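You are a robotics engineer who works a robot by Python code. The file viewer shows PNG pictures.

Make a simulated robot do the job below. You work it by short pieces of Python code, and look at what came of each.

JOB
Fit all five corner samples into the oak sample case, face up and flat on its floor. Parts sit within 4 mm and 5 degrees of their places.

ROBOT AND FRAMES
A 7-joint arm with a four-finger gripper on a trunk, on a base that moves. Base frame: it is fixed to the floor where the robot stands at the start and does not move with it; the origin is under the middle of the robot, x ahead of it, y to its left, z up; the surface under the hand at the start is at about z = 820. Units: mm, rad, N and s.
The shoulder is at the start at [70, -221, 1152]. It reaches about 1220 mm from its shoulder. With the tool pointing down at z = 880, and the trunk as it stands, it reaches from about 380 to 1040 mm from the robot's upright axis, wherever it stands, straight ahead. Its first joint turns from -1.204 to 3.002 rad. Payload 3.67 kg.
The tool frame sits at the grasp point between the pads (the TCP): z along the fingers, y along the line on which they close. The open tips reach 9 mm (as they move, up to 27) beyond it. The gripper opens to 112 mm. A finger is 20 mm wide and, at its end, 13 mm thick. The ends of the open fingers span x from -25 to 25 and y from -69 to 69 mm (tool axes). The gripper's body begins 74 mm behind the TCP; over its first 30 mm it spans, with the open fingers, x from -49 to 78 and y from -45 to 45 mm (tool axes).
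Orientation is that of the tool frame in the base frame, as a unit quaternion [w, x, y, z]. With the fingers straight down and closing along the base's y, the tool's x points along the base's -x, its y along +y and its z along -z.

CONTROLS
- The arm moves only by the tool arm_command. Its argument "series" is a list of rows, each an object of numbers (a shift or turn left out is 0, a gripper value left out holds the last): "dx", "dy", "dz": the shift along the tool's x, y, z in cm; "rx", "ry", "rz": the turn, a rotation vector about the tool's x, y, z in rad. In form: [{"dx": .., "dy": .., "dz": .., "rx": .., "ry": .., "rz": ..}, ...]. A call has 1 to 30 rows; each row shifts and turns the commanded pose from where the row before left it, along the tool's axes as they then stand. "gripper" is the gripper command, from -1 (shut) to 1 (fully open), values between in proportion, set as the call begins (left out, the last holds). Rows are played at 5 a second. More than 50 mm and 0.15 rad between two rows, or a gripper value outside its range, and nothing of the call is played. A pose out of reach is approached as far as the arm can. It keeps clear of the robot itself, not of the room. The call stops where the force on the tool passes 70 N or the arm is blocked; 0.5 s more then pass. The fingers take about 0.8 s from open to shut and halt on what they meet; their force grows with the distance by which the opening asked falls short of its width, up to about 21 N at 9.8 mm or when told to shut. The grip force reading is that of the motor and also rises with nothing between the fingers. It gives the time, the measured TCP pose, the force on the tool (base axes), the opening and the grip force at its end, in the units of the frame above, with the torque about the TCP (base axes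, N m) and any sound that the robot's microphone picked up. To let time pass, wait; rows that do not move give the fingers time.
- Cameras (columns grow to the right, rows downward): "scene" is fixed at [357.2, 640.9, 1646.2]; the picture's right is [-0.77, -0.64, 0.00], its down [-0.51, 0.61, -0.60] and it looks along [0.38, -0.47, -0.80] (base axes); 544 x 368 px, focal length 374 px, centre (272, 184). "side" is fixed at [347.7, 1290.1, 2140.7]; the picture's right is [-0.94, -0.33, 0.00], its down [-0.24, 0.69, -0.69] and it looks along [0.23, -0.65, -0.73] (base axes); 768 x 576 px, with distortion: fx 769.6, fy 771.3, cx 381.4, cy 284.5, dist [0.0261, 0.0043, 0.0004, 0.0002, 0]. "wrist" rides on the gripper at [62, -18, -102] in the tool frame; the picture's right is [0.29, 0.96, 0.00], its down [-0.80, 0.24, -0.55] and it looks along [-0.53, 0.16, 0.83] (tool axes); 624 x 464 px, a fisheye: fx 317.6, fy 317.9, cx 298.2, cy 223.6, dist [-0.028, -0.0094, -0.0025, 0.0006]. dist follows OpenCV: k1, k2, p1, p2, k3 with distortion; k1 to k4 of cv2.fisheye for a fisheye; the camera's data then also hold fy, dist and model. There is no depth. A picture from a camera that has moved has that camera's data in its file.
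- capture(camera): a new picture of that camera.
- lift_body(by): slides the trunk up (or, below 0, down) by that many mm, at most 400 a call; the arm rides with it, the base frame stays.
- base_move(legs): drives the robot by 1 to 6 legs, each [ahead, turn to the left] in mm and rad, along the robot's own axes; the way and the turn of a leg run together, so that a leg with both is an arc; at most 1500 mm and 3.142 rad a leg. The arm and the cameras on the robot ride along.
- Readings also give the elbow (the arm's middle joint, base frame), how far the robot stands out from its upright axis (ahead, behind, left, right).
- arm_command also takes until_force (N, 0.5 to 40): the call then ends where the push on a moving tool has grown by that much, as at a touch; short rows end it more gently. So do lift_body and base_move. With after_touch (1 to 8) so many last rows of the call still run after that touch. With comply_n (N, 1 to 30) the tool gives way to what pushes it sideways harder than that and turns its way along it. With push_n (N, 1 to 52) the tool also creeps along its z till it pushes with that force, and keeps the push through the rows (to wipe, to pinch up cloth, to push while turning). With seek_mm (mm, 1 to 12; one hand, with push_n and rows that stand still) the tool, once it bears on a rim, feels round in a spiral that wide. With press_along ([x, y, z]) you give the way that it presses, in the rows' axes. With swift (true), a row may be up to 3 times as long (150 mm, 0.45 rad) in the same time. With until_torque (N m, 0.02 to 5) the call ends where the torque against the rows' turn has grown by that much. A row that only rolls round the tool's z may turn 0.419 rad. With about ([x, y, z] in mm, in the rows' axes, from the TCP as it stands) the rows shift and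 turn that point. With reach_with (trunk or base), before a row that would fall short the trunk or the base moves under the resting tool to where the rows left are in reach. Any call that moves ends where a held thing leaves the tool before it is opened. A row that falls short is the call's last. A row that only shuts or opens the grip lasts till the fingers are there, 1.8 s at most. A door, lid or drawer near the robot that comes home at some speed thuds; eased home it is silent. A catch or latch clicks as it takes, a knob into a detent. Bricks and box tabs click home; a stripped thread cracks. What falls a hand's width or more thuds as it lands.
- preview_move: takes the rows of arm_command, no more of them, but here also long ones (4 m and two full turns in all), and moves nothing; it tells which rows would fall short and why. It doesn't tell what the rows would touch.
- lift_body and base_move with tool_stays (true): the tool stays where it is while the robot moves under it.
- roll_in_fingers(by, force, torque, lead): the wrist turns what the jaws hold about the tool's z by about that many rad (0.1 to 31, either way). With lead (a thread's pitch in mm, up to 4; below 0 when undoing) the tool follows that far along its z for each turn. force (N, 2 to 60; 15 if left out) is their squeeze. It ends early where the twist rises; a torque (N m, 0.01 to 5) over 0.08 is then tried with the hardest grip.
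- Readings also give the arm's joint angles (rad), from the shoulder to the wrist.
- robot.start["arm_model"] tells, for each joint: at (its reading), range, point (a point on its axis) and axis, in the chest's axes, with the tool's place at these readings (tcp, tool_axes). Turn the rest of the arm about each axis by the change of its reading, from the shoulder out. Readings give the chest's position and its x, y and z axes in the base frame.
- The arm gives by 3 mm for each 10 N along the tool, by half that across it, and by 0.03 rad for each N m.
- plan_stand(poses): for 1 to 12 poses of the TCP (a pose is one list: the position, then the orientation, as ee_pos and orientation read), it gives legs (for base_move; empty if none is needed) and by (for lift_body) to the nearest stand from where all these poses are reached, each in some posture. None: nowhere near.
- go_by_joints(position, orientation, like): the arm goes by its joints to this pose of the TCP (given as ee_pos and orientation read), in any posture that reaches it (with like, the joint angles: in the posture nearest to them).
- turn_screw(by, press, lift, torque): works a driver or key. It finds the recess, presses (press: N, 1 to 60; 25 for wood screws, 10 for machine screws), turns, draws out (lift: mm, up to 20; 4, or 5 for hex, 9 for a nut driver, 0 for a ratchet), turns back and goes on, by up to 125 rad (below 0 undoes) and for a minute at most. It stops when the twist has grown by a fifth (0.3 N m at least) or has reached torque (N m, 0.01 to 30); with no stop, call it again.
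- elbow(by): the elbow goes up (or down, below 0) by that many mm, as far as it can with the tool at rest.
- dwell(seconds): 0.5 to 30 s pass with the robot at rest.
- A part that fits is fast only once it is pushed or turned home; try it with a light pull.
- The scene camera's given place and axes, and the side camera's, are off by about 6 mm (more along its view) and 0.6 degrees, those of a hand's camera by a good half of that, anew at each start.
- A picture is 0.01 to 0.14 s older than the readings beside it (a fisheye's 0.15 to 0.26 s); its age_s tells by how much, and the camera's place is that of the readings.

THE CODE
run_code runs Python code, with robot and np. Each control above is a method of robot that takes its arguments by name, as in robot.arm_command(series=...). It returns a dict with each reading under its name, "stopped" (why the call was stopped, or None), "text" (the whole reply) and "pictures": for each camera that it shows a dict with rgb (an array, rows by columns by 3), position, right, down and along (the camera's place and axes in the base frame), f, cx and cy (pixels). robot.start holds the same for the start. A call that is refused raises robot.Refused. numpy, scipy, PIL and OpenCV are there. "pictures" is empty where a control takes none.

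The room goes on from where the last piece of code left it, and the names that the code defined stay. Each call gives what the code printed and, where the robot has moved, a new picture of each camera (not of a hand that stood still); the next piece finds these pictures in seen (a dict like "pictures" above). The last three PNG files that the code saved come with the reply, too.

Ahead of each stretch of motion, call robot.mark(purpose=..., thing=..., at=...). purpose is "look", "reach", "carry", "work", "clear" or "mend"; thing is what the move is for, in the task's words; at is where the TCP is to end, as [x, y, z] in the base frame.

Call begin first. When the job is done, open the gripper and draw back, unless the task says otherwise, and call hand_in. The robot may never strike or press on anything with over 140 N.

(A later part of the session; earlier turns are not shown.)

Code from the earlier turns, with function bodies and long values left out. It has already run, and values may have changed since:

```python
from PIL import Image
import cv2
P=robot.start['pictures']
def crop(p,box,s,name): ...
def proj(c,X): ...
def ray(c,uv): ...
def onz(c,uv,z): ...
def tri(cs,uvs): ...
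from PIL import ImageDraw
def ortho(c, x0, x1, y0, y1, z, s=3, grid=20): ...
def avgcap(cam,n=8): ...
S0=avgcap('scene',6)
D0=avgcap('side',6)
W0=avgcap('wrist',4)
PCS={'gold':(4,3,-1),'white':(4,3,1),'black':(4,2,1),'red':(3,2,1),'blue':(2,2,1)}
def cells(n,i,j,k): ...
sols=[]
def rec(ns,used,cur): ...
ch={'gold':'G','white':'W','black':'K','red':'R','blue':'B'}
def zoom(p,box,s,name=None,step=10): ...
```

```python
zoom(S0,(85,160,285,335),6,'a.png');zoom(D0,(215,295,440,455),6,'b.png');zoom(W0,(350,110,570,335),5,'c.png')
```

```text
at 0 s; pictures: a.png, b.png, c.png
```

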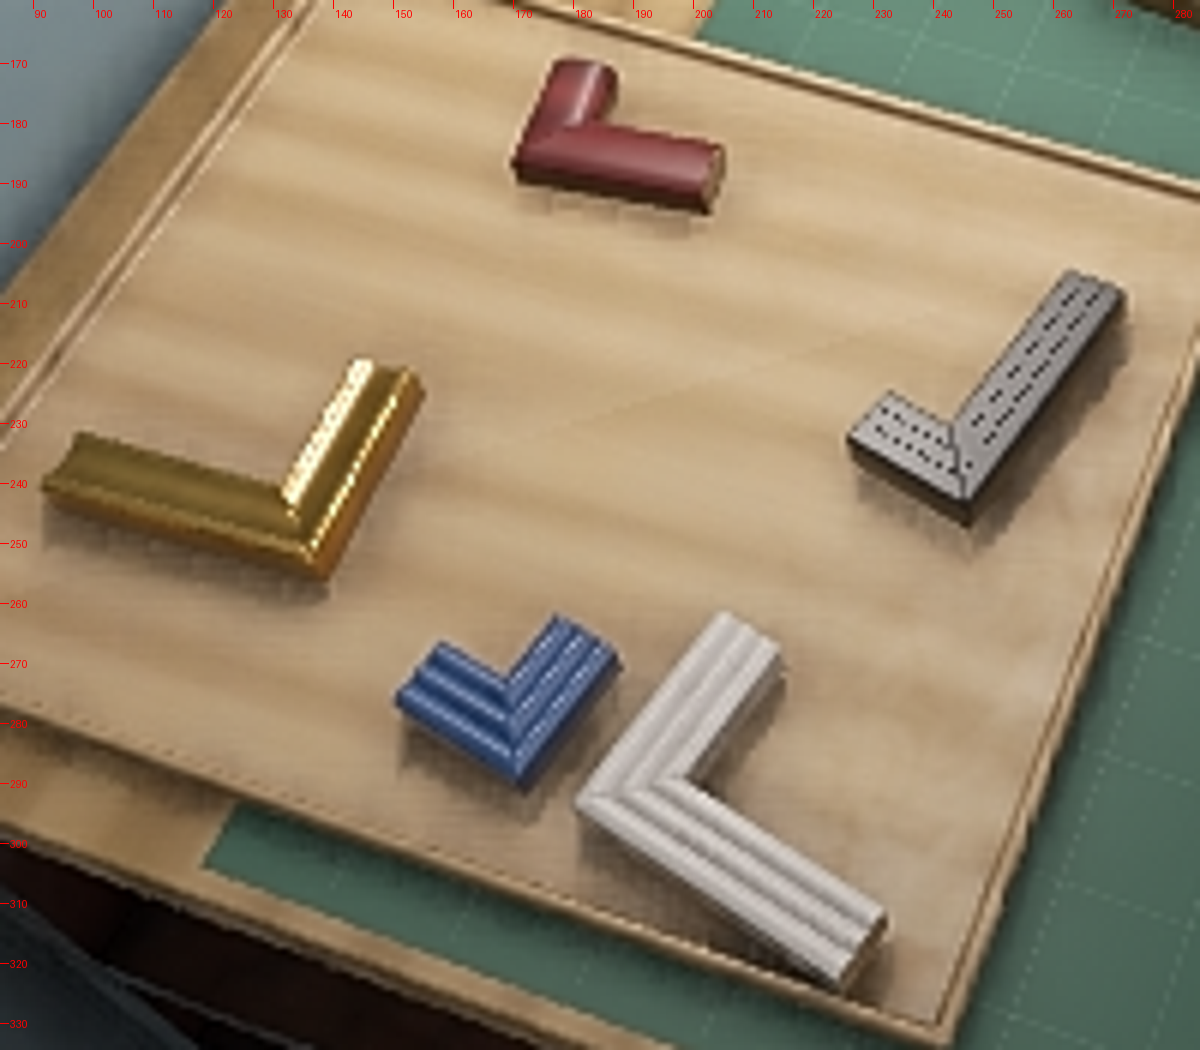

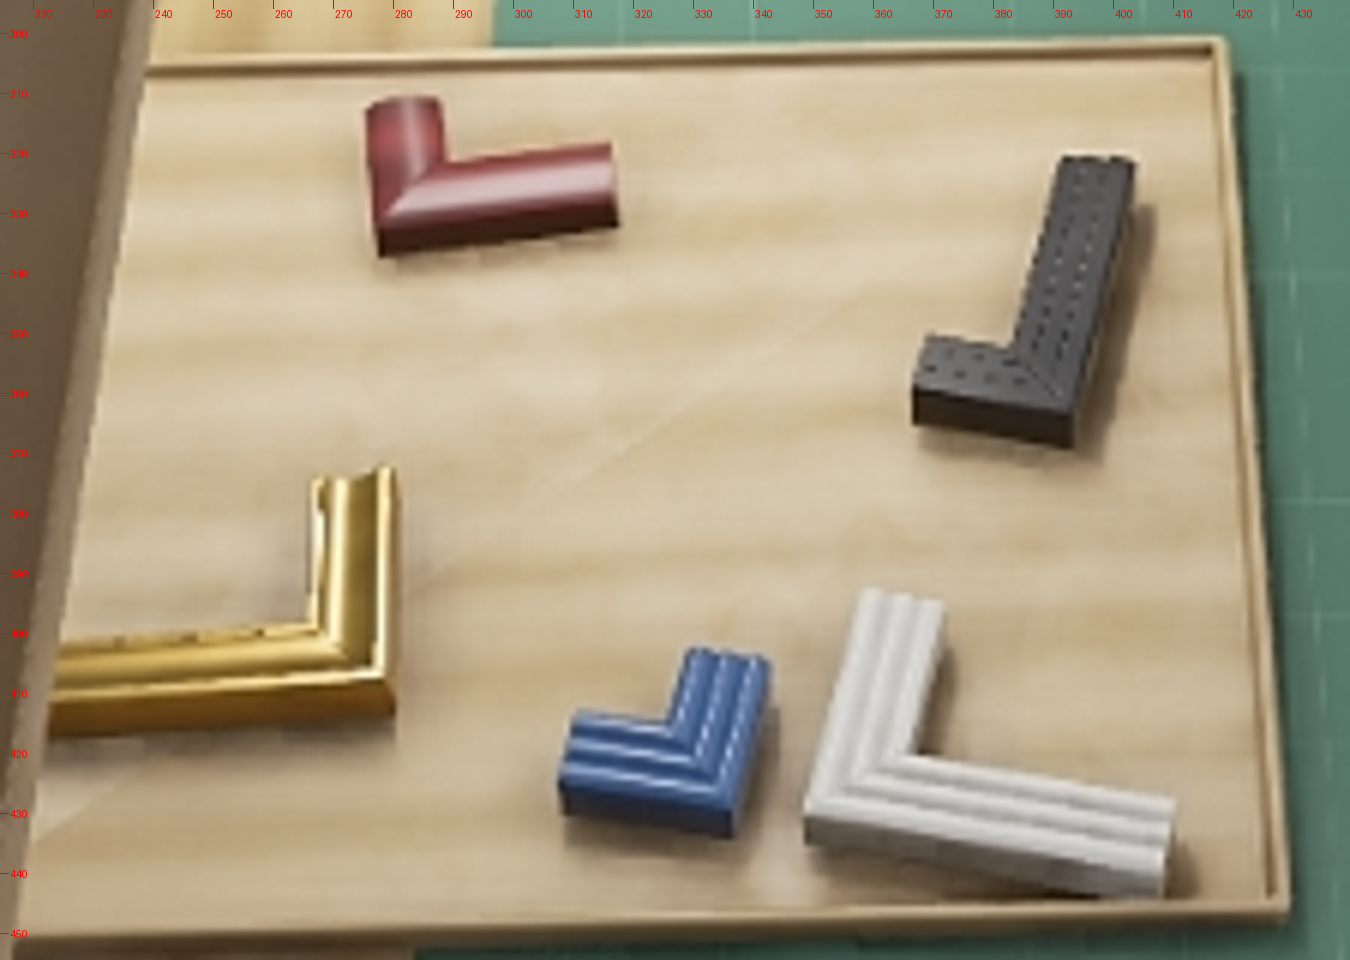

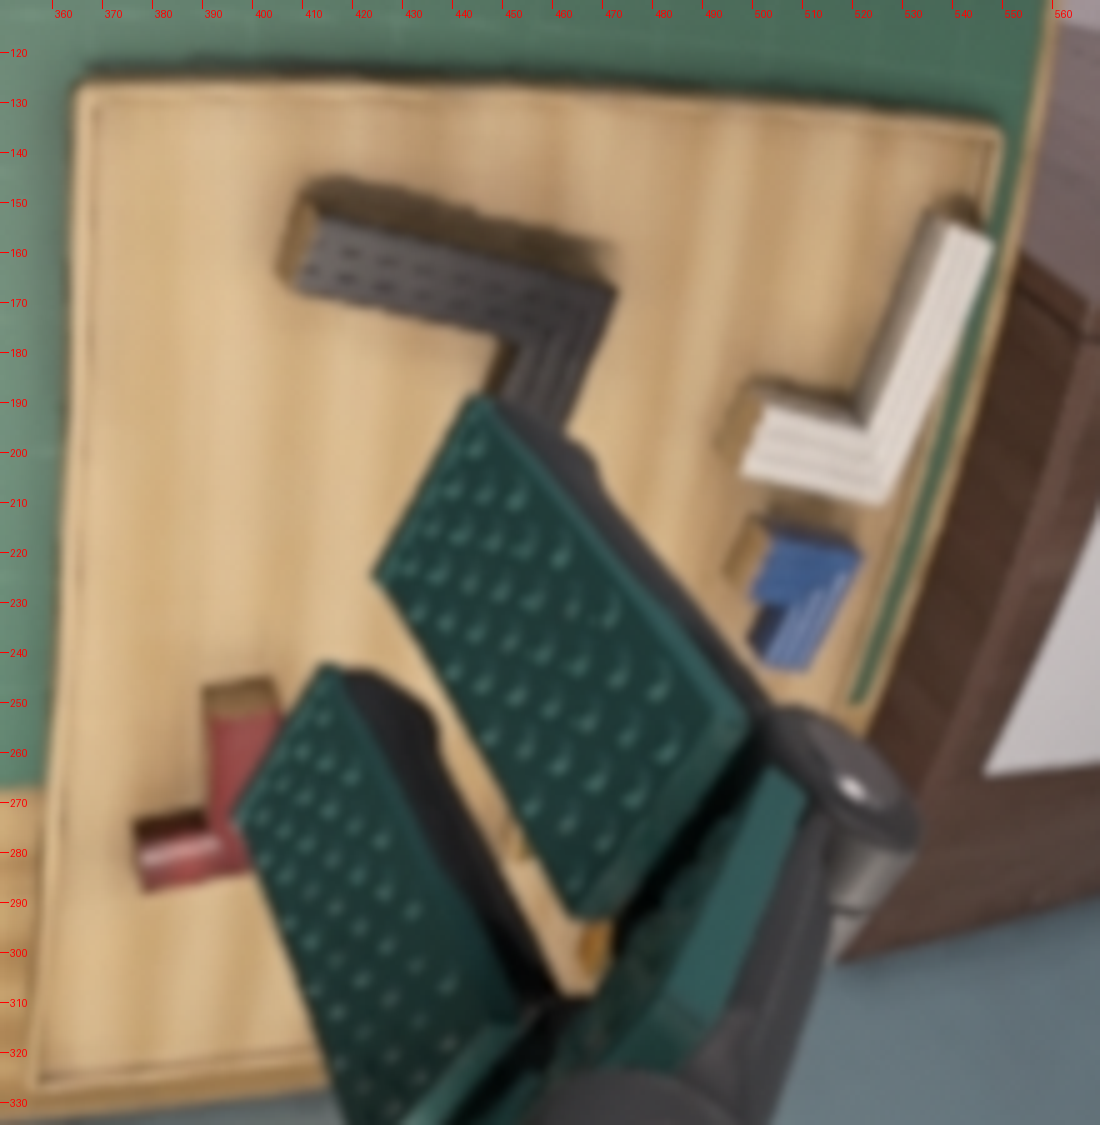

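```python
from scipy.optimize import least_squares
from scipy.spatial.transform import Rotation as Ro
def z2(box,s): return lambda X,Y:(box[0]+X/s-.5,box[1]+Y/s-.5)
s1=z2((255,95),11);d1=z2((355,195),11);w1=z2((150,95),7)
s2=z2((85,160),6);d2=z2((215,295),6);w2=z2((350,110),5)
def fromortho(c): return lambda X,Y: tuple(proj(c,[1080-Y/1.7,640-X/1.7,845]))
so,do,wo=fromortho(S0),fromortho(D0),fromortho(W0)
pts={
'inA':[s1(172,590),d1(186,724),w1(1018,743)],
'inB':[s1(468,148),d1(286,155),w1(215,702)],
'inC':[s1(878,290),d1(828,198),None],
'inD':[s1(620,765),d1(768,768),w1(1060,194)],
'outA':[s1(107,605),d1(122,757),w1(1074,793)],
'outD':[s1(638,815),d1(822,820),w1(1132,140)],
'botD':[s1(635,885),d1(820,915),w1(1122,102)],
'flB':[s1(468,185),d1(290,197),w1(235,678)],
'mat1':[so(957,129),do(949,170),wo(963,181)],
'mat2':[so(1166,723),do(1166,759),wo(1170,745)],
'mat3':[s2(202,866),do(3,518),w2(852,703)],
'tray1':[so(820,681),do(824,716),w2(76,86)],
'tray2':[s2(950,1040),d2(1290,905),w2(1003,130)],
'Kc':[s2(968,497),d2(1075,410),w2(620,292)],
'Kcb':[s2(968,527),d2(1074,449),None],
'Ki':[s2(950,425),d2(1010,345),w2(520,343)],
'Kle':[s2(1070,268),d2(1062,155),w2(295,290)],
'Kse':[s2(846,436),d2(912,385),None],
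'Wc':[s2(575,800),d2(805,808),w2(882,506)],
'Wi':[s2(688,778),d2(918,755),w2(868,430)],
'Wso':[s2(724,610),d2(862,588),w2(738,475)],
'Wli':[s2(888,915),d2(1176,800),w2(947,217)],
'Bc':[s2(520,778),d2(735,808),w2(864,555)],
'Bi':[s2(503,682),d2(668,722),w2(778,602)],
'Rcb':[s2(516,180),d2(380,257),None],
'Rlob':[s2(707,214),d2(621,226),w2(273,676)],
'Gcb':[s2(326,581),d2(395,715),None],
}
def corr(c,p):
    c=dict(c); R=Ro.from_rotvec(p[3:6]).as_matrix()
    c['position']=np.asarray(c['position'])+p[:3]
    for k in('right','down','along'): c[k]=R@np.asarray(c[k])
    return c
names=list(pts); cams0=[S0,D0,W0]
X0=[tri([c for c,u in zip(cams0,pts[n]) if u],[np.array(u) for u in pts[n] if u])[0] for n in names]
def f(p):
    cs=[corr(c,p[6*i:6*i+6]) for i,c in enumerate(cams0)]; X=p[18:].reshape(-1,3); r=[]
    for n,x in zip(names,X):
        for c,u in zip(cs,pts[n]):
            if u: r+=list((proj(c,x)-u)/.5)
    for i,(a,b) in enumerate([(5,.008),(5,.008),(2.5,.004)]):
        r+=list(p[6*i:6*i+3]/a)+list(p[6*i+3:6*i+6]/b)
    r+=[(X[names.index(m)][2]-821)/2 for m in('mat1','mat2','mat3')]
    return np.array(r)
o=least_squares(f,np.r_[np.zeros(18),np.ravel(X0)],loss='soft_l1')
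np.set_printoptions(precision=3,suppress=True,linewidth=150)
print(o.x[:18].reshape(3,6)); PT=dict(zip(names,o.x[18:].reshape(-1,3)))
cs=[corr(c,o.x[6*i:6*i+6]) for i,c in enumerate(cams0)]
for n in names: print(n,PT[n].round(1),[ (proj(c,PT[n])-u).round(1) for c,u in zip(cs,pts[n]) if u])
pS,pD=o.x[:6].copy(),o.x[6:12].copy()
for a,b in[('inA','inB'),('inB','inC'),('inC','inD'),('inD','inA')]:
    d=PT[b]-PT[a];print(a,b,np.linalg.norm(d[:2]),np.degrees(np.arctan2(d[1],d[0])))
ortho(cs[0],540,1020,200,620,848,s=2.5,grid=20).save('a.png')
```

```text
[[-0.508  0.075 -3.633  0.005  0.015 -0.001]
 [ 0.594 -0.765  0.881  0.008 -0.004  0.001]
 [-0.021  0.171  1.343  0.001 -0.     0.   ]]
inA [805.1  94.2 854.8] [array([-0.2, -0.2]), array([0., 0.]), array([ 0. , -0.1])]
inB [845.8 -85.6 854.5] [array([-0. ,  0.2]), array([0.2, 0.1]), array([-0.1,  0.2])]
inC [ 723.6 -107.3  859.6] [array([-0. ,  0.2]), array([-0. , -0.2])]
inD [683.3  66.8 855.1] [array([-0.1, -0.5]), array([-0. ,  0.2]), array([ 0. , -0.1])]
outA [813.5 109.5 856. ] [array([-0.1, -0.2]), array([0.2, 0.2]), array([-0.1,  0.1])]
outD [668.8  77.1 854.6] [array([ 0.4, -0.1]), array([-0.3,  0.1]), array([ 0., -0.])]
botD [668.1  75.9 825.2] [array([0.1, 0.1]), array([-0.2, -0.1]), array([ 0., -0.])]
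flB [844.6 -84.2 843.5] [array([-0.2, -0.1]), array([0.1, 0. ]), array([-0. , -0.1])]
mat1 [995.9  76.5 822.1] [array([-0.1,  0.1]), array([-0.1, -0. ]), array([-0.1, -0.1])]
mat2 [645.6 -52.2 821. ] [array([-0.1,  0.1]), array([-0.3, -0.2]), array([ 0. , -0.2])]
mat3 [790.  636.9 819. ] [array([ 0.1, -0.6]), array([-0.1,  0.1]), array([ 1. , -0.1])]
tray1 [667.  160.2 832.4] [array([-0. , -0.1]), array([0.2, 0.1]), array([-0. ,  0.1])]
tray2 [533.  511.7 833.6] [array([-0.2,  0.4]), array([ 0.2, -0.3]), array([-0.2,  0.1])]
Kc [659.9 357.7 849.9] [array([0.3, 0.8]), array([-0.1, -0.2]), array([-0.1,  0.2])]
Kcb [659.6 359.9 830.1] [array([0.1, 0.3]), array([-0.2, -0.2])]
Ki [691.6 334.5 843.6] [array([ 0. , -0.1]), array([0.2, 0.2]), array([-0. ,  0.1])]
Kle [701.7 246.9 846.2] [array([ 0.1, -0. ]), array([0.3, 0.2]), array([-0.1,  0.3])]
Kse [716.4 368.2 851.9] [array([-0., -0.]), array([0., 0.])]
Wc [690.8 537.8 847. ] [array([-0.2,  0.1]), array([ 0.2, -0.1]), array([-0.1, -0. ])]
Wi [664.7 506.1 846.6] [array([0. , 0.4]), array([-0.5, -0.5]), array([ 0.1, -0.3])]
Wso [703.2 451.7 848.2] [array([-0.6, -0.2]), array([0.2, 0. ]), array([-0. , -0.2])]
Wli [576.9 493.9 842.9] [array([ 0.1, -0.5]), array([0.6, 0.7]), array([-0.1,  0.5])]
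Bc [712.8 545.  846.5] [array([-0.3,  0.1]), array([ 0. , -0.2]), array([-0. , -0.2])]
Bi [748.  520.3 841.3] [array([ 0.8, -0.9]), array([-0.5,  0.5]), array([ 0.4, -0.1])]
Rcb [927.  361.2 830.2] [array([0.1, 0.3]), array([-0.1, -0.2])]
Rlob [849.1 319.3 830.3] [array([0.2, 0.1]), array([-0.1,  0. ]), array([0. , 0.1])]
Gcb [840.6 537.2 825.6] [array([0.1, 0.2]), array([-0.1, -0.1])]
inA inB 184.3665308252968 -77.2452869263781
inB inC 124.09844200286231 -169.9385314181173
inC inD 178.75355316826446 103.0282370486744
inD inA 124.81490013539478 12.655464134128204
at 0 s; pictures: a.png
```

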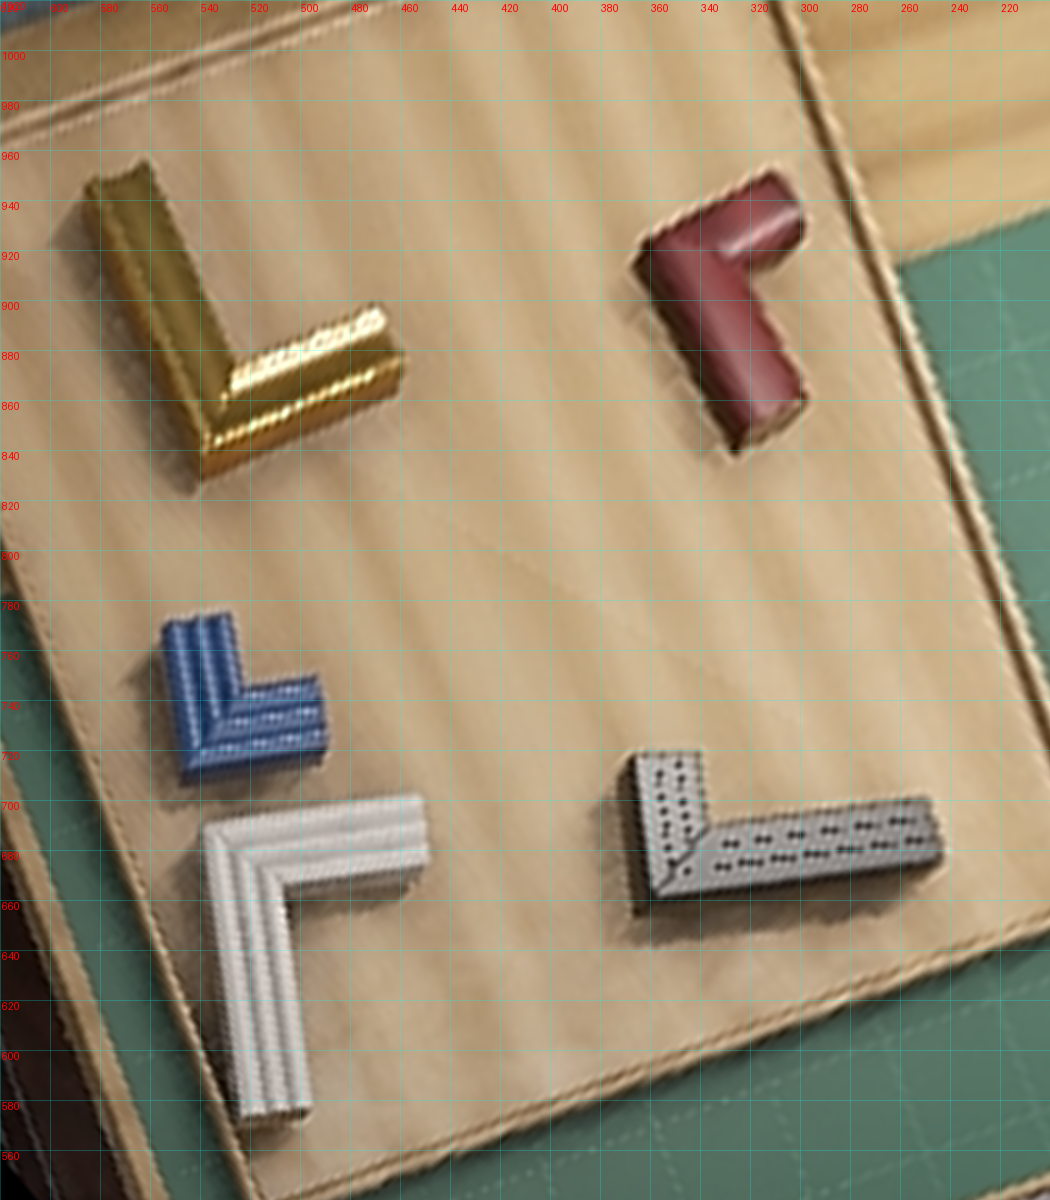

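```python
print({a:b for a,b in W0.items() if a not in('rgb','rgbf')})
r=robot.capture(camera='wrist'); print(r['text']); print({k:v for k,v in r.items() if k not in('pictures','text')})
def Rq(q): return Ro.from_quat([q[1],q[2],q[3],q[0]]).as_matrix()
def Rpsi(psi): return Ro.from_euler('z',psi,degrees=True).as_matrix()@np.diag([-1.,1,-1])
def qof(R):
    q=Ro.from_matrix(R).as_quat(); return [q[3],q[0],q[1],q[2]]
def rows_from(p,R,poses):
    rows=[]
    for p2,R2 in poses:
        d=R.T@(np.asarray(p2,float)-p)/10; w=Ro.from_matrix(R.T@R2).as_rotvec()
        rows.append(dict(dx=float(d[0]),dy=float(d[1]),dz=float(d[2]),rx=float(w[0]),ry=float(w[1]),rz=float(w[2]))); p,R=np.asarray(p2,float),R2
    return rows
T=[((730,520,866),8),((715,-45,885),12.5),((880,322,860),27),((750,40,880),-77.5),((925,560,866),23),((785,75,885),12.5),((630,512,866),7),((815,0,885),-77.5),((680,300,866),-84),((780,0,890),-77.5)]
print(robot.plan_stand(poses=[list(map(float,p))+qof(Rpsi(a)) for p,a in T]))
def test(ah,th):
    Rr=ah/th; b=np.array([Rr*np.sin(th),Rr*(1-np.cos(th)),0]); Rb=Ro.from_euler('z',th).as_matrix()
    poses=[(Rb.T@(np.array(p)-b),Rb.T@Rpsi(a)) for p,a in T]
    out=[]
    for sl in(slice(0,6),slice(4,10)):
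        out.append(robot.preview_move(series=rows_from(np.array(robot.start['ee_pos']),Rq(robot.start['orientation']),poses[sl]))['text'])
    return b,out
print(test(170,.65))
```

```text
{'position': array([ 573.1,   28.2, 1279.4]), 'right': array([-0.287,  0.958,  0.003]), 'down': array([0.798, 0.238, 0.554]), 'along': array([ 0.53 ,  0.161, -0.833]), 'f': 317.6, 'cx': 298.2, 'cy': 223.6, 'fy': 317.9, 'dist': array([-0.028, -0.009, -0.003,  0.001]), 'model': 'fisheye', 'age_s': 0.216}
taken
{'stopped': None, 'taken': ''}
{'stopped': None, 'text': 'legs: [[0.0, 1.19], [403.9, 0.0], [0.0, -1.19]]\nby: 0.0', 'legs': [[0.0, 1.19], [403.9, 0.0], [0.0, -1.19]], 'by': 0.0, 'pictures': {}}
(array([158.28 ,  53.332,   0.   ]), ['would fall short: row 2 (row 2: joint 4 at its end (1 is at the shoulder); short by 48.0 mm and 0.0 rad; another posture of the arm reaches the last pose; with reach_with the robot looks for a place from which the rows are in reach)', 'every row is in reach'])
at 0 s; pictures: scene, wrist, side
```

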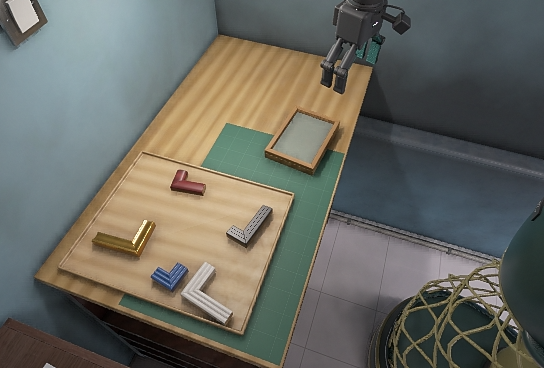

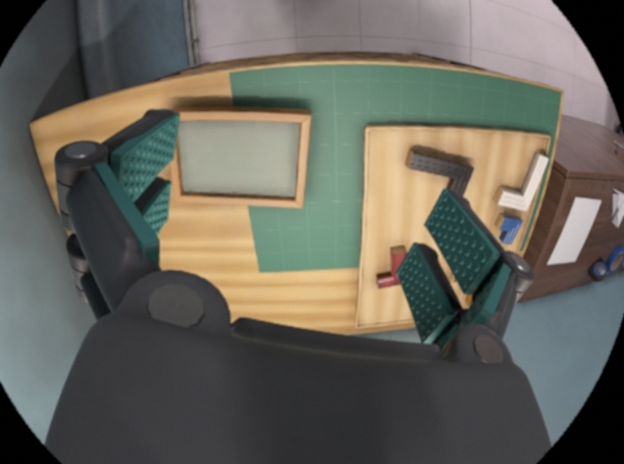

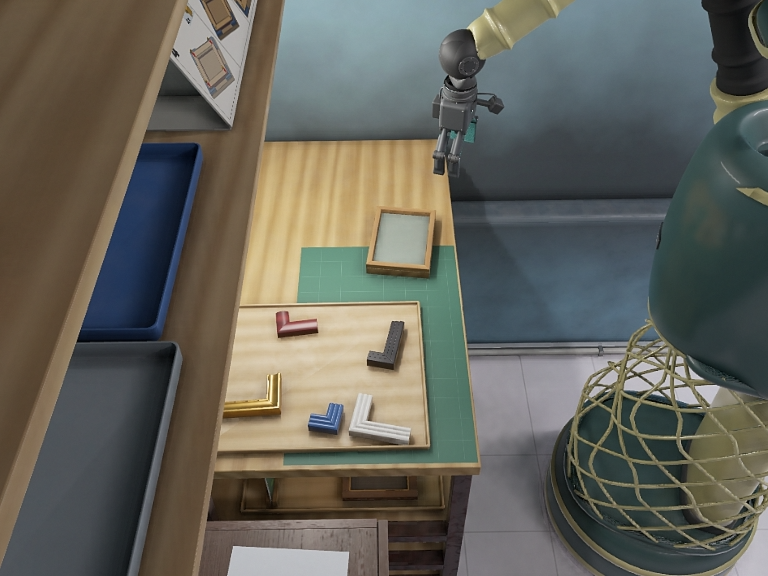

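```python
AM=robot.start['arm_model']
def fk(q):
    M=np.eye(4); P_=[]
    for i in range(7):
        a=np.array(AM['axis'][i]);a=a/np.linalg.norm(a);p=np.array(AM['point'][i]); R=Ro.from_rotvec(a*(q[i]-AM['at'][i])).as_matrix()
        P_.append((M@np.r_[p,1])[:3]); Tm=np.eye(4);Tm[:3,:3]=R;Tm[:3,3]=p-R@p; M=M@Tm
    return (M@np.r_[AM['tcp'],1])[:3],M[:3,:3]@np.array(AM['tool_axes']).T,P_
for q4 in(.035,.3,.5,.8,2.2,2.4,2.513):
    q=list(AM['at']);q[3]=q4;_,_,P_=fk(q);print(q4,np.linalg.norm(P_[5]-P_[1]))
def stand(legs):
    x=y=h=0
    for ah,th in legs:
        if abs(th)<1e-6: x+=ah*np.cos(h);y+=ah*np.sin(h)
        else: Rr=ah/th; x+=Rr*(np.sin(h+th)-np.sin(h)); y-=Rr*(np.cos(h+th)-np.cos(h)); h+=th
    return np.array([x,y,0]),h
def test(legs,lift=0):
    b,h=stand(legs); b[2]=lift; Rb=Ro.from_euler('z',h).as_matrix(); sh=b+Rb@[70,-221,1152]
    poses=[(Rb.T@(np.array(p)-b),Rb.T@Rpsi(a)) for p,a in T]
    print(legs,lift,'tool',(b+Rb@[634,46,0]).round(),'d',[int(np.linalg.norm(np.array(p)+[0,0,222]-sh)) for p,a in T])
    for sl in(slice(0,6),slice(4,10)):
        print('   ',robot.preview_move(series=rows_from(np.array(robot.start['ee_pos']),Rq(robot.start['orientation']),poses[sl]))['text'][:150])
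for l in([[110,.6]],[[100,.7]],[[80,.8]],[[60,.9]],[[120,.7]],[[30,1.1]]): test(l)
```

```text
0.035 1001.0968745240508
0.3 999.7032881119052
0.5 987.0528116417993
0.8 949.6833854175624
2.2 520.0854543867853
2.4 432.2291440020591
2.513 380.70524453766495
[[110, 0.6]] 0 tool [601. 428.   0.] d [774, 436, 738, 490, 928, 534, 714, 542, 572, 507]
    every row is in reach
    every row is in reach
[[100, 0.7]] 0 tool [547. 477.   0.] d [756, 431, 724, 482, 912, 525, 695, 536, 556, 501]
    every row is in reach
    every row is in reach
[[80, 0.8]] 0 tool [480. 517.   0.] d [748, 439, 722, 486, 906, 529, 685, 542, 551, 507]
    every row is in reach
    every row is in reach
[[60, 0.9]] 0 tool [410. 550.   0.] d [741, 448, 722, 493, 903, 534, 677, 550, 548, 515]
    every row is in reach
    every row is in reach
[[120, 0.7]] 0 tool [566. 484.   0.] d [740, 412, 706, 463, 895, 506, 680, 517, 539, 482]
    every row is in reach
    every row is in reach
[[30, 1.1]] 0 tool [271. 601.   0.] d [725, 464, 719, 503, 891, 542, 657, 564, 539, 529]
    every row is in reach
    every row is in reach
at 0 s; pictures: scene, wrist, side
```

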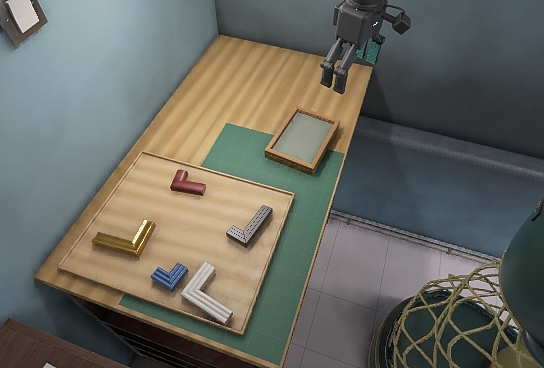

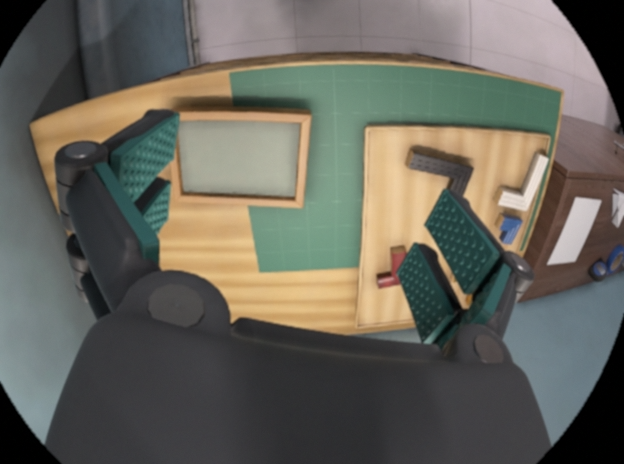

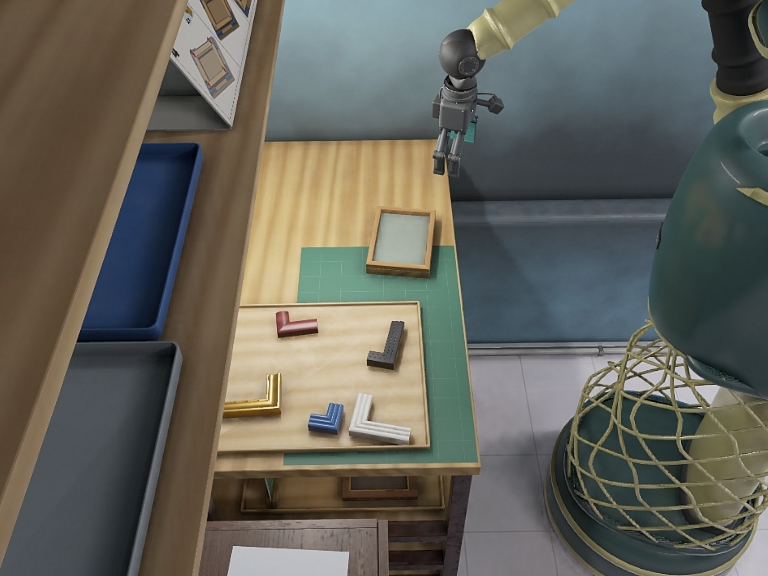

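```python
cur=dict(robot.start); VIEWS={}
def pose(r=None):
    r=r or cur; return np.array(r['ee_pos'],float),Rq(r['orientation'])
def psi_of(R): return np.degrees(np.arctan2(-R[1,0],-R[0,0]))
def show(r):
    p,R=pose(r); print('t',r['time'],'pos',p,'psi %.2f'%psi_of(R),'z',R[:,2].round(4),'F',r['ft_force'],'T',r['torque'],'open',r['opening'],'grip',r['finger_force'],'stop',r['stopped'],'q',r['joint angles'])
def view(name,n=3):
    w=avgcap('wrist',n); w['p'],w['R']=pose(); w['open']=cur['opening']; VIEWS[name]=w
    print(name,'cam in tool',w['R'].T@(w['position']-w['p']),w['R'].T@w['along'],w['R'].T@w['right']); return w
W0['p'],W0['R']=pose(); W0['open']=112.2; VIEWS['start']=W0
robot.mark(purpose='reach',thing='blue corner sample',at=[730,520,866])
cur=robot.base_move(legs=[[100,0.68]]); print(cur['text']); show(cur)
w=view('base'); 
```

```text
time: 2.2
ee_pos: [560.3, 461.1, 1175.2]
orientation: [0.001, -0.329, 0.944, 0.0]
ft_force: [0.3, 0.0, -0.3]
torque: [0.01, -0.01, 0.03]
opening: 112.2
finger_force: 0.2
joint angles: [2.8, -0.063, 0.492, 1.824, -0.129, -0.99, 0.557]
elbow: [413.0, 66.8, 1630.0]
trunk travel left (down, up): [-600.0, 240.0]
robot x, y, heading: [90.4, 31.3, 0.673]
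stands out: [701.0, 280.0, 300.0, 300.0]
chest position: [92.0, 31.2, 1151.5]
chest axes: [[0.7833, 0.6216, 0.0005], [-0.6216, 0.7833, 0.0006], [-0.0001, -0.0008, 1.0]]
t 2.2 pos [ 560.3  461.1 1175.2] psi 38.43 z [ 0.002  0.001 -1.   ] F [0.3, 0.0, -0.3] T [0.01, -0.01, 0.03] open 112.2 grip 0.2 stop None q [2.8, -0.063, 0.492, 1.824, -0.129, -0.99, 0.557]
base cam in tool [  60.789  -16.275 -103.104] [-0.53   0.16   0.833] [ 0.287  0.958 -0.001]
at 2 s; pictures: scene, wrist, side
```

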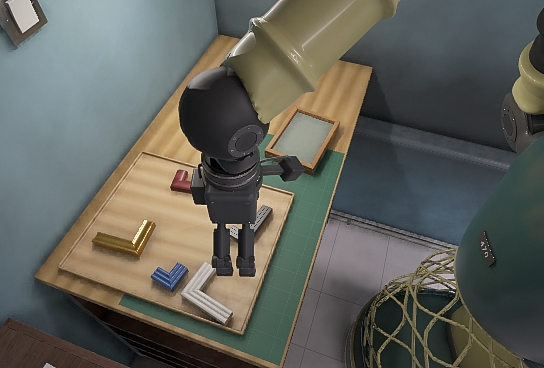

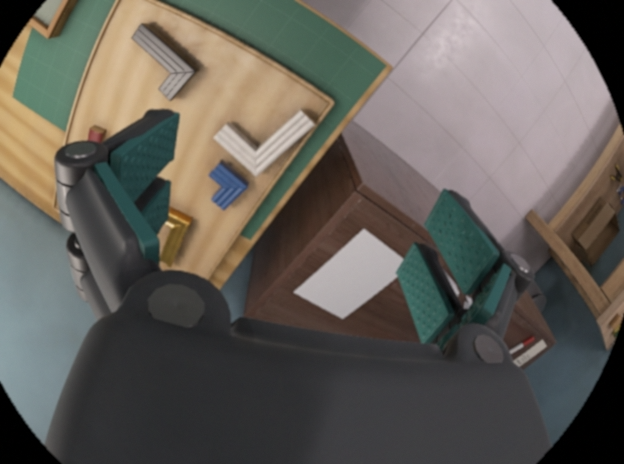

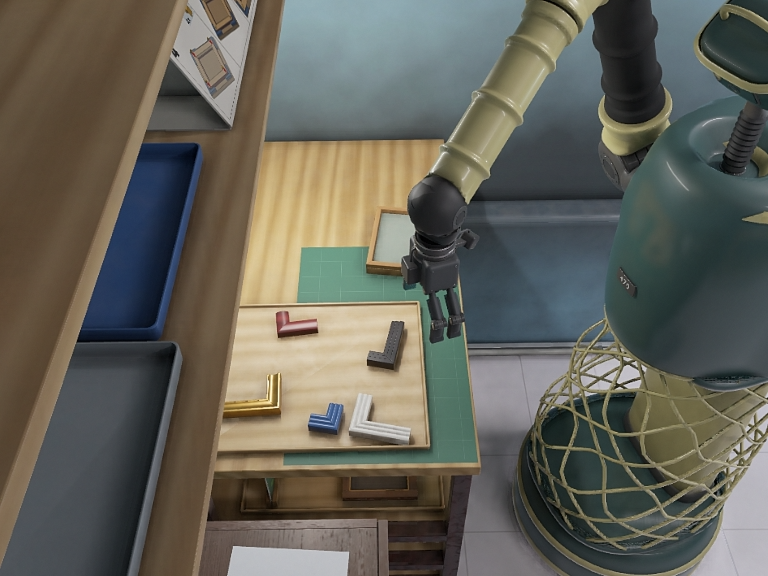

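```python
from scipy.spatial.transform import Slerp
def path(p0,R0,way,R1,step=42,rstep=.125,turn=(0,1),blend=40,nmin=2):
    # polyline with rounded corners, eased; orientation turns over the fraction 'turn' of the length
    W=[np.asarray(p0,float)]+[np.asarray(w,float) for w in way]; pts_=[W[0]]
    for i in range(1,len(W)-1):
        a,b,c=W[i-1],W[i],W[i+1]; la,lc=np.linalg.norm(b-a),np.linalg.norm(c-b)
        s=b+(a-b)*min(blend/la,.5 if i>1 else .8); e=b+(c-b)*min(blend/lc,.5 if i<len(W)-2 else .8)
        pts_+=[(1-t)**2*s+2*t*(1-t)*b+t*t*e for t in np.linspace(0,1,12)]
    pts_.append(W[-1]); pts_=np.array(pts_)
    dense=np.concatenate([np.linspace(pts_[i],pts_[i+1],40,endpoint=False) for i in range(len(pts_)-1)]+[pts_[-1:]])
    L=np.r_[0,np.cumsum(np.linalg.norm(np.diff(dense,axis=0),axis=1))]; fr=L/L[-1] if L[-1]>1e-6 else np.linspace(0,1,len(L))
    rv=Ro.from_matrix(R0.T@R1).as_rotvec(); g=np.clip((fr-turn[0])/(turn[1]-turn[0]),0,1)
    cost=np.r_[0,np.cumsum(np.maximum(np.diff(L)/step,np.diff(g)*np.linalg.norm(rv)/rstep)+1e-9)]
    n=max(nmin,int(np.ceil(cost[-1]+1.2))); wts=np.ones(n)
    if n>=4: wts[0]=.5; wts[-1]=.35; wts[-2]=.85
    u=np.cumsum(wts)/wts.sum()*cost[-1]
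    return [(np.array([np.interp(x,cost,dense[:,k]) for k in range(3)]),R0@Ro.from_rotvec(rv*np.interp(x,cost,g)).as_matrix()) for x in u]
LOG=[]
def go(way,psi,opening=None,R1=None,frm=None,pk={},**kw):
    global cur
    p,R=frm or pose(); R1=Rpsi(psi) if R1 is None else R1
    rows=rows_from(p,R,path(p,R,way,R1,**pk))
    if opening is not None: kw['gripper']=float(np.clip(opening/56-1,-1,1))
    cur=robot.arm_command(series=rows,**kw); show(cur); LOG.append((rows,kw,{k:v for k,v in cur.items() if k!='pictures'})); return cur
go([[690,507,985]],14,opening=80)
w=view('b1'); Image.fromarray(w['rgb']).resize((1248,928),Image.BICUBIC).save('a.png')
```

```text
t 4.2 pos [688.  507.4 982.4] psi 14.14 z [-0.004  0.002 -1.   ] F [-0.1, -0.2, -0.3] T [0.0, 0.01, -0.02] open 79.9 grip 0.1 stop None q [2.449, -0.18, 0.262, 1.653, -0.04, -0.777, 0.766]
b1 cam in tool [  61.413  -16.031 -103.812] [-0.531  0.159  0.832] [0.287 0.958 0.   ]
at 4 s; pictures: scene, wrist, side, a.png
```

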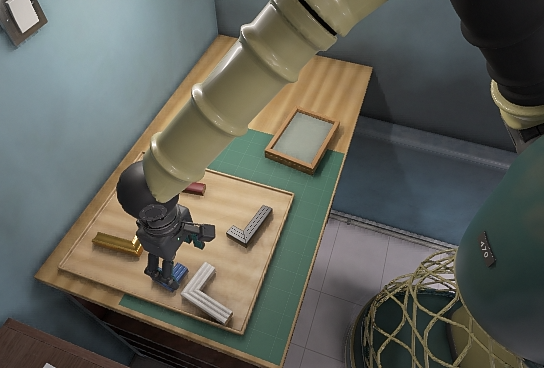

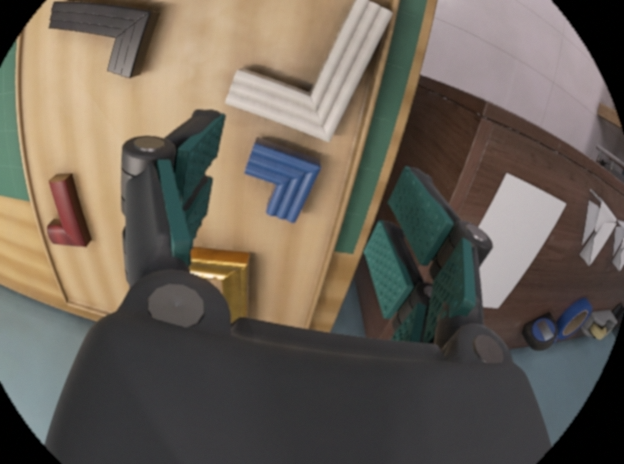

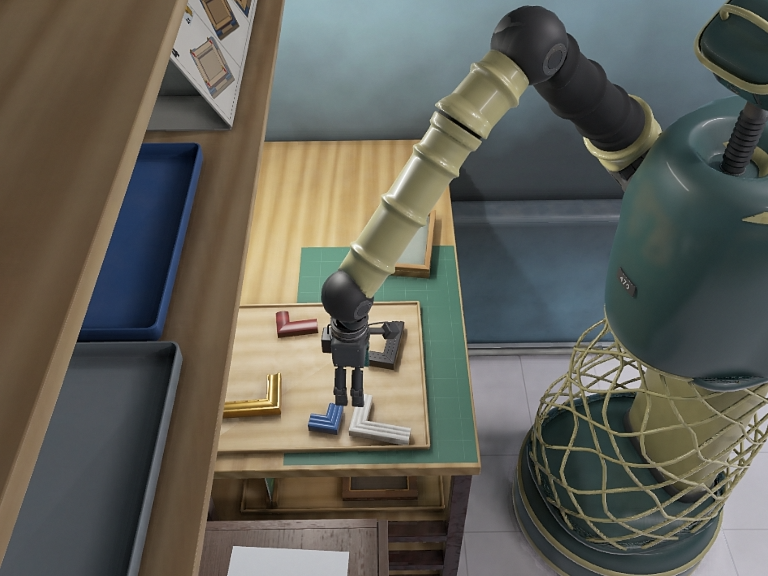

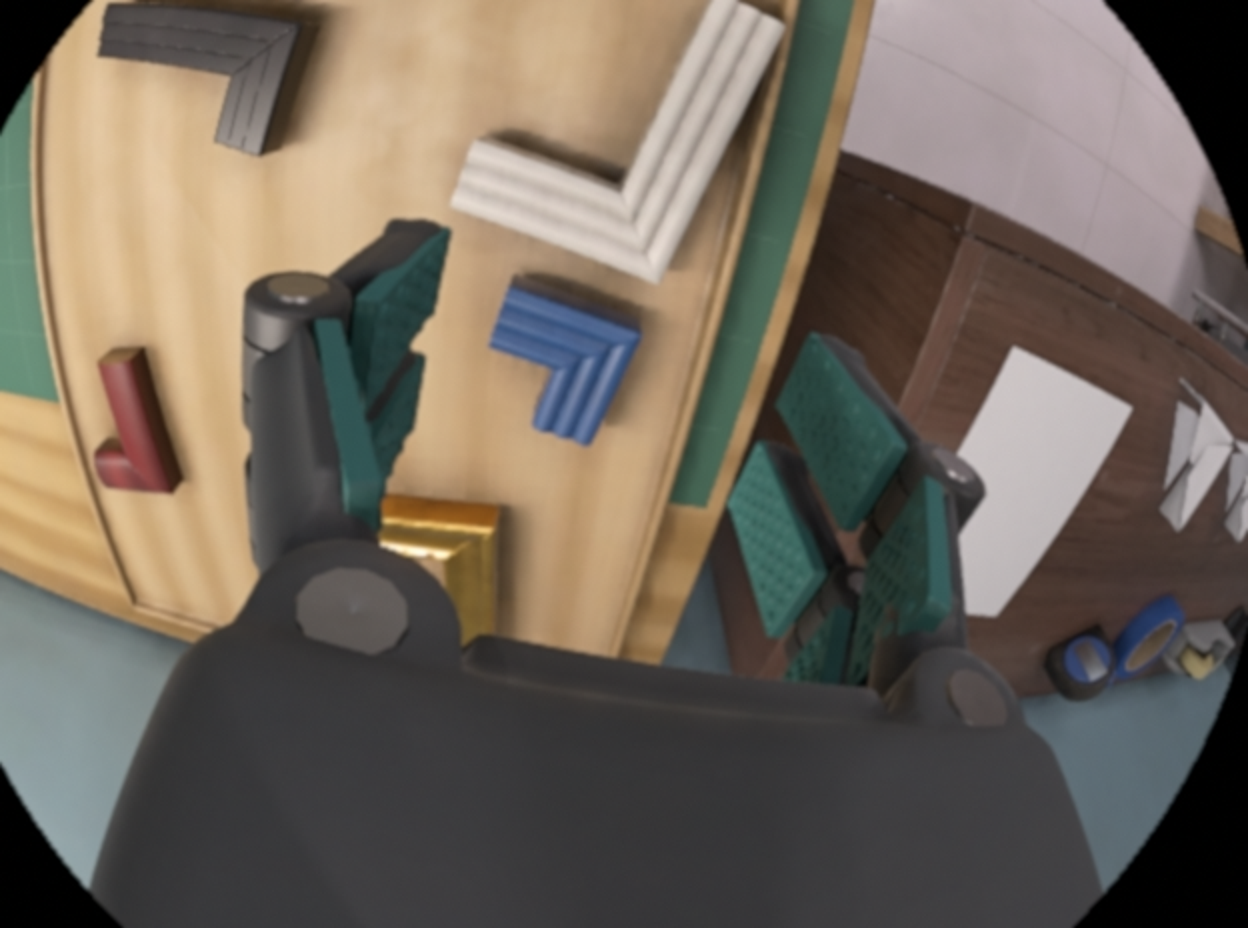

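```python
ortho(VIEWS['b1'],560,800,430,590,847,s=5,grid=10).save('a.png')
ortho(VIEWS['base'],560,800,430,590,847,s=5,grid=10).save('b.png')
```

```text
at 4 s; pictures: a.png, b.png
```

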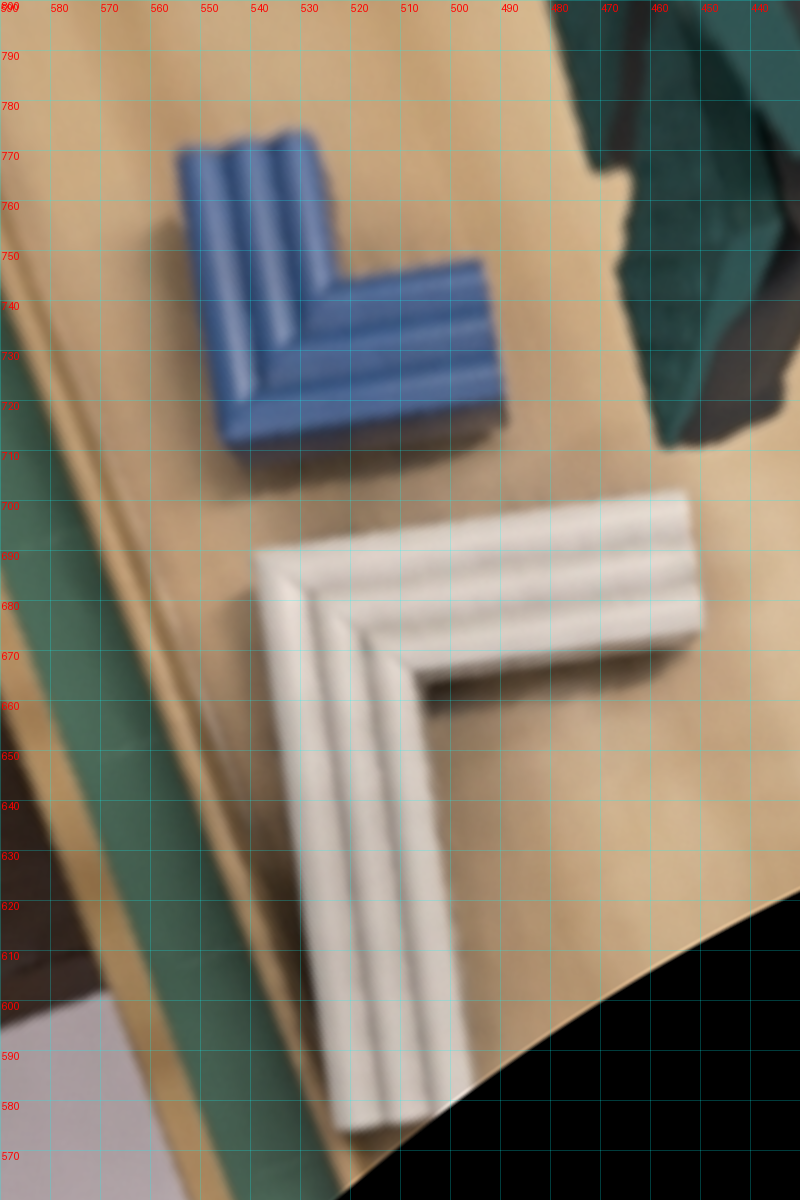

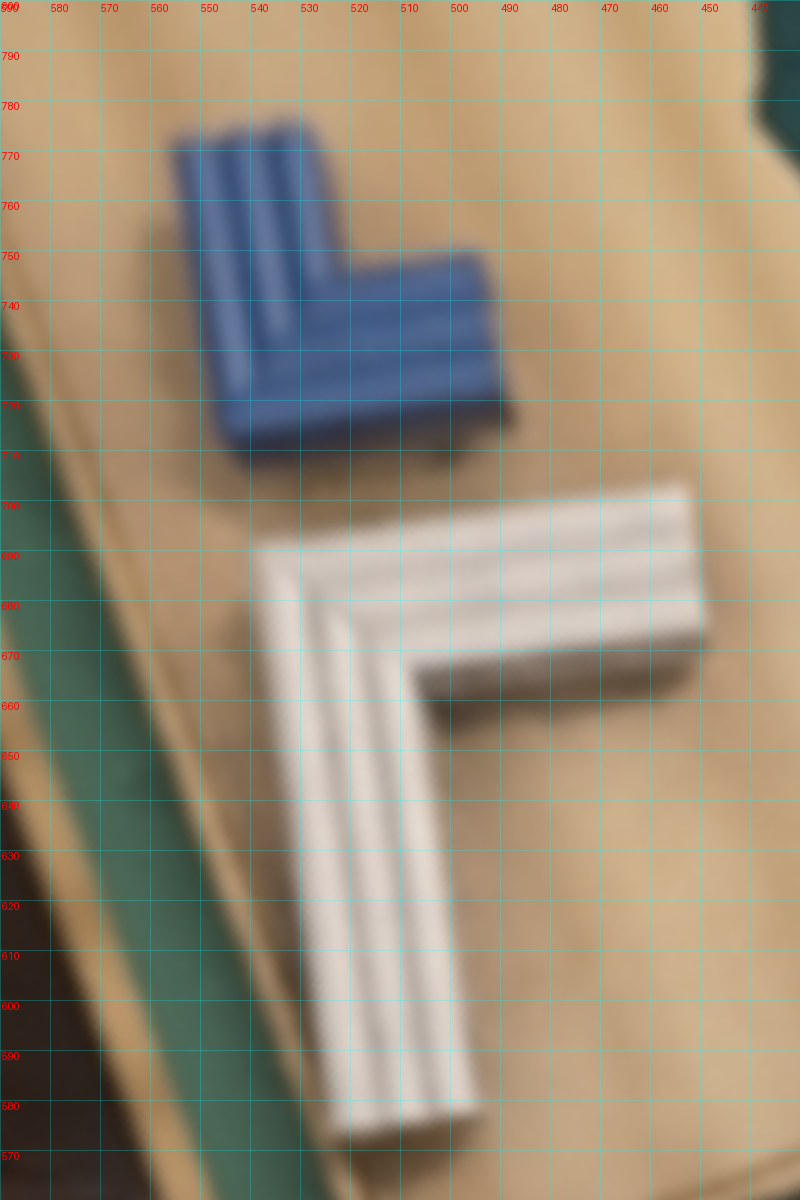

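```python
go([[727,518.8,898]],8.3,opening=74)
w=view('b2'); Image.fromarray(w['rgb']).resize((1248,928),Image.BICUBIC).save('a.png')
ortho(w,640,800,430,590,847,s=6,grid=10).save('b.png')
```

```text
t 5.5 pos [728.1 521.  900. ] psi 8.26 z [ 0.002 -0.002 -1.   ] F [0.6, 0.1, 0.1] T [0.02, -0.01, -0.02] open 74.3 grip 0.1 stop None q [2.293, -0.201, 0.195, 1.564, -0.03, -0.71, 0.826]
b2 cam in tool [  62.728  -19.481 -103.775] [-0.532  0.16   0.831] [0.288 0.957 0.001]
at 5 s; pictures: scene, wrist, side, a.png, b.png
```

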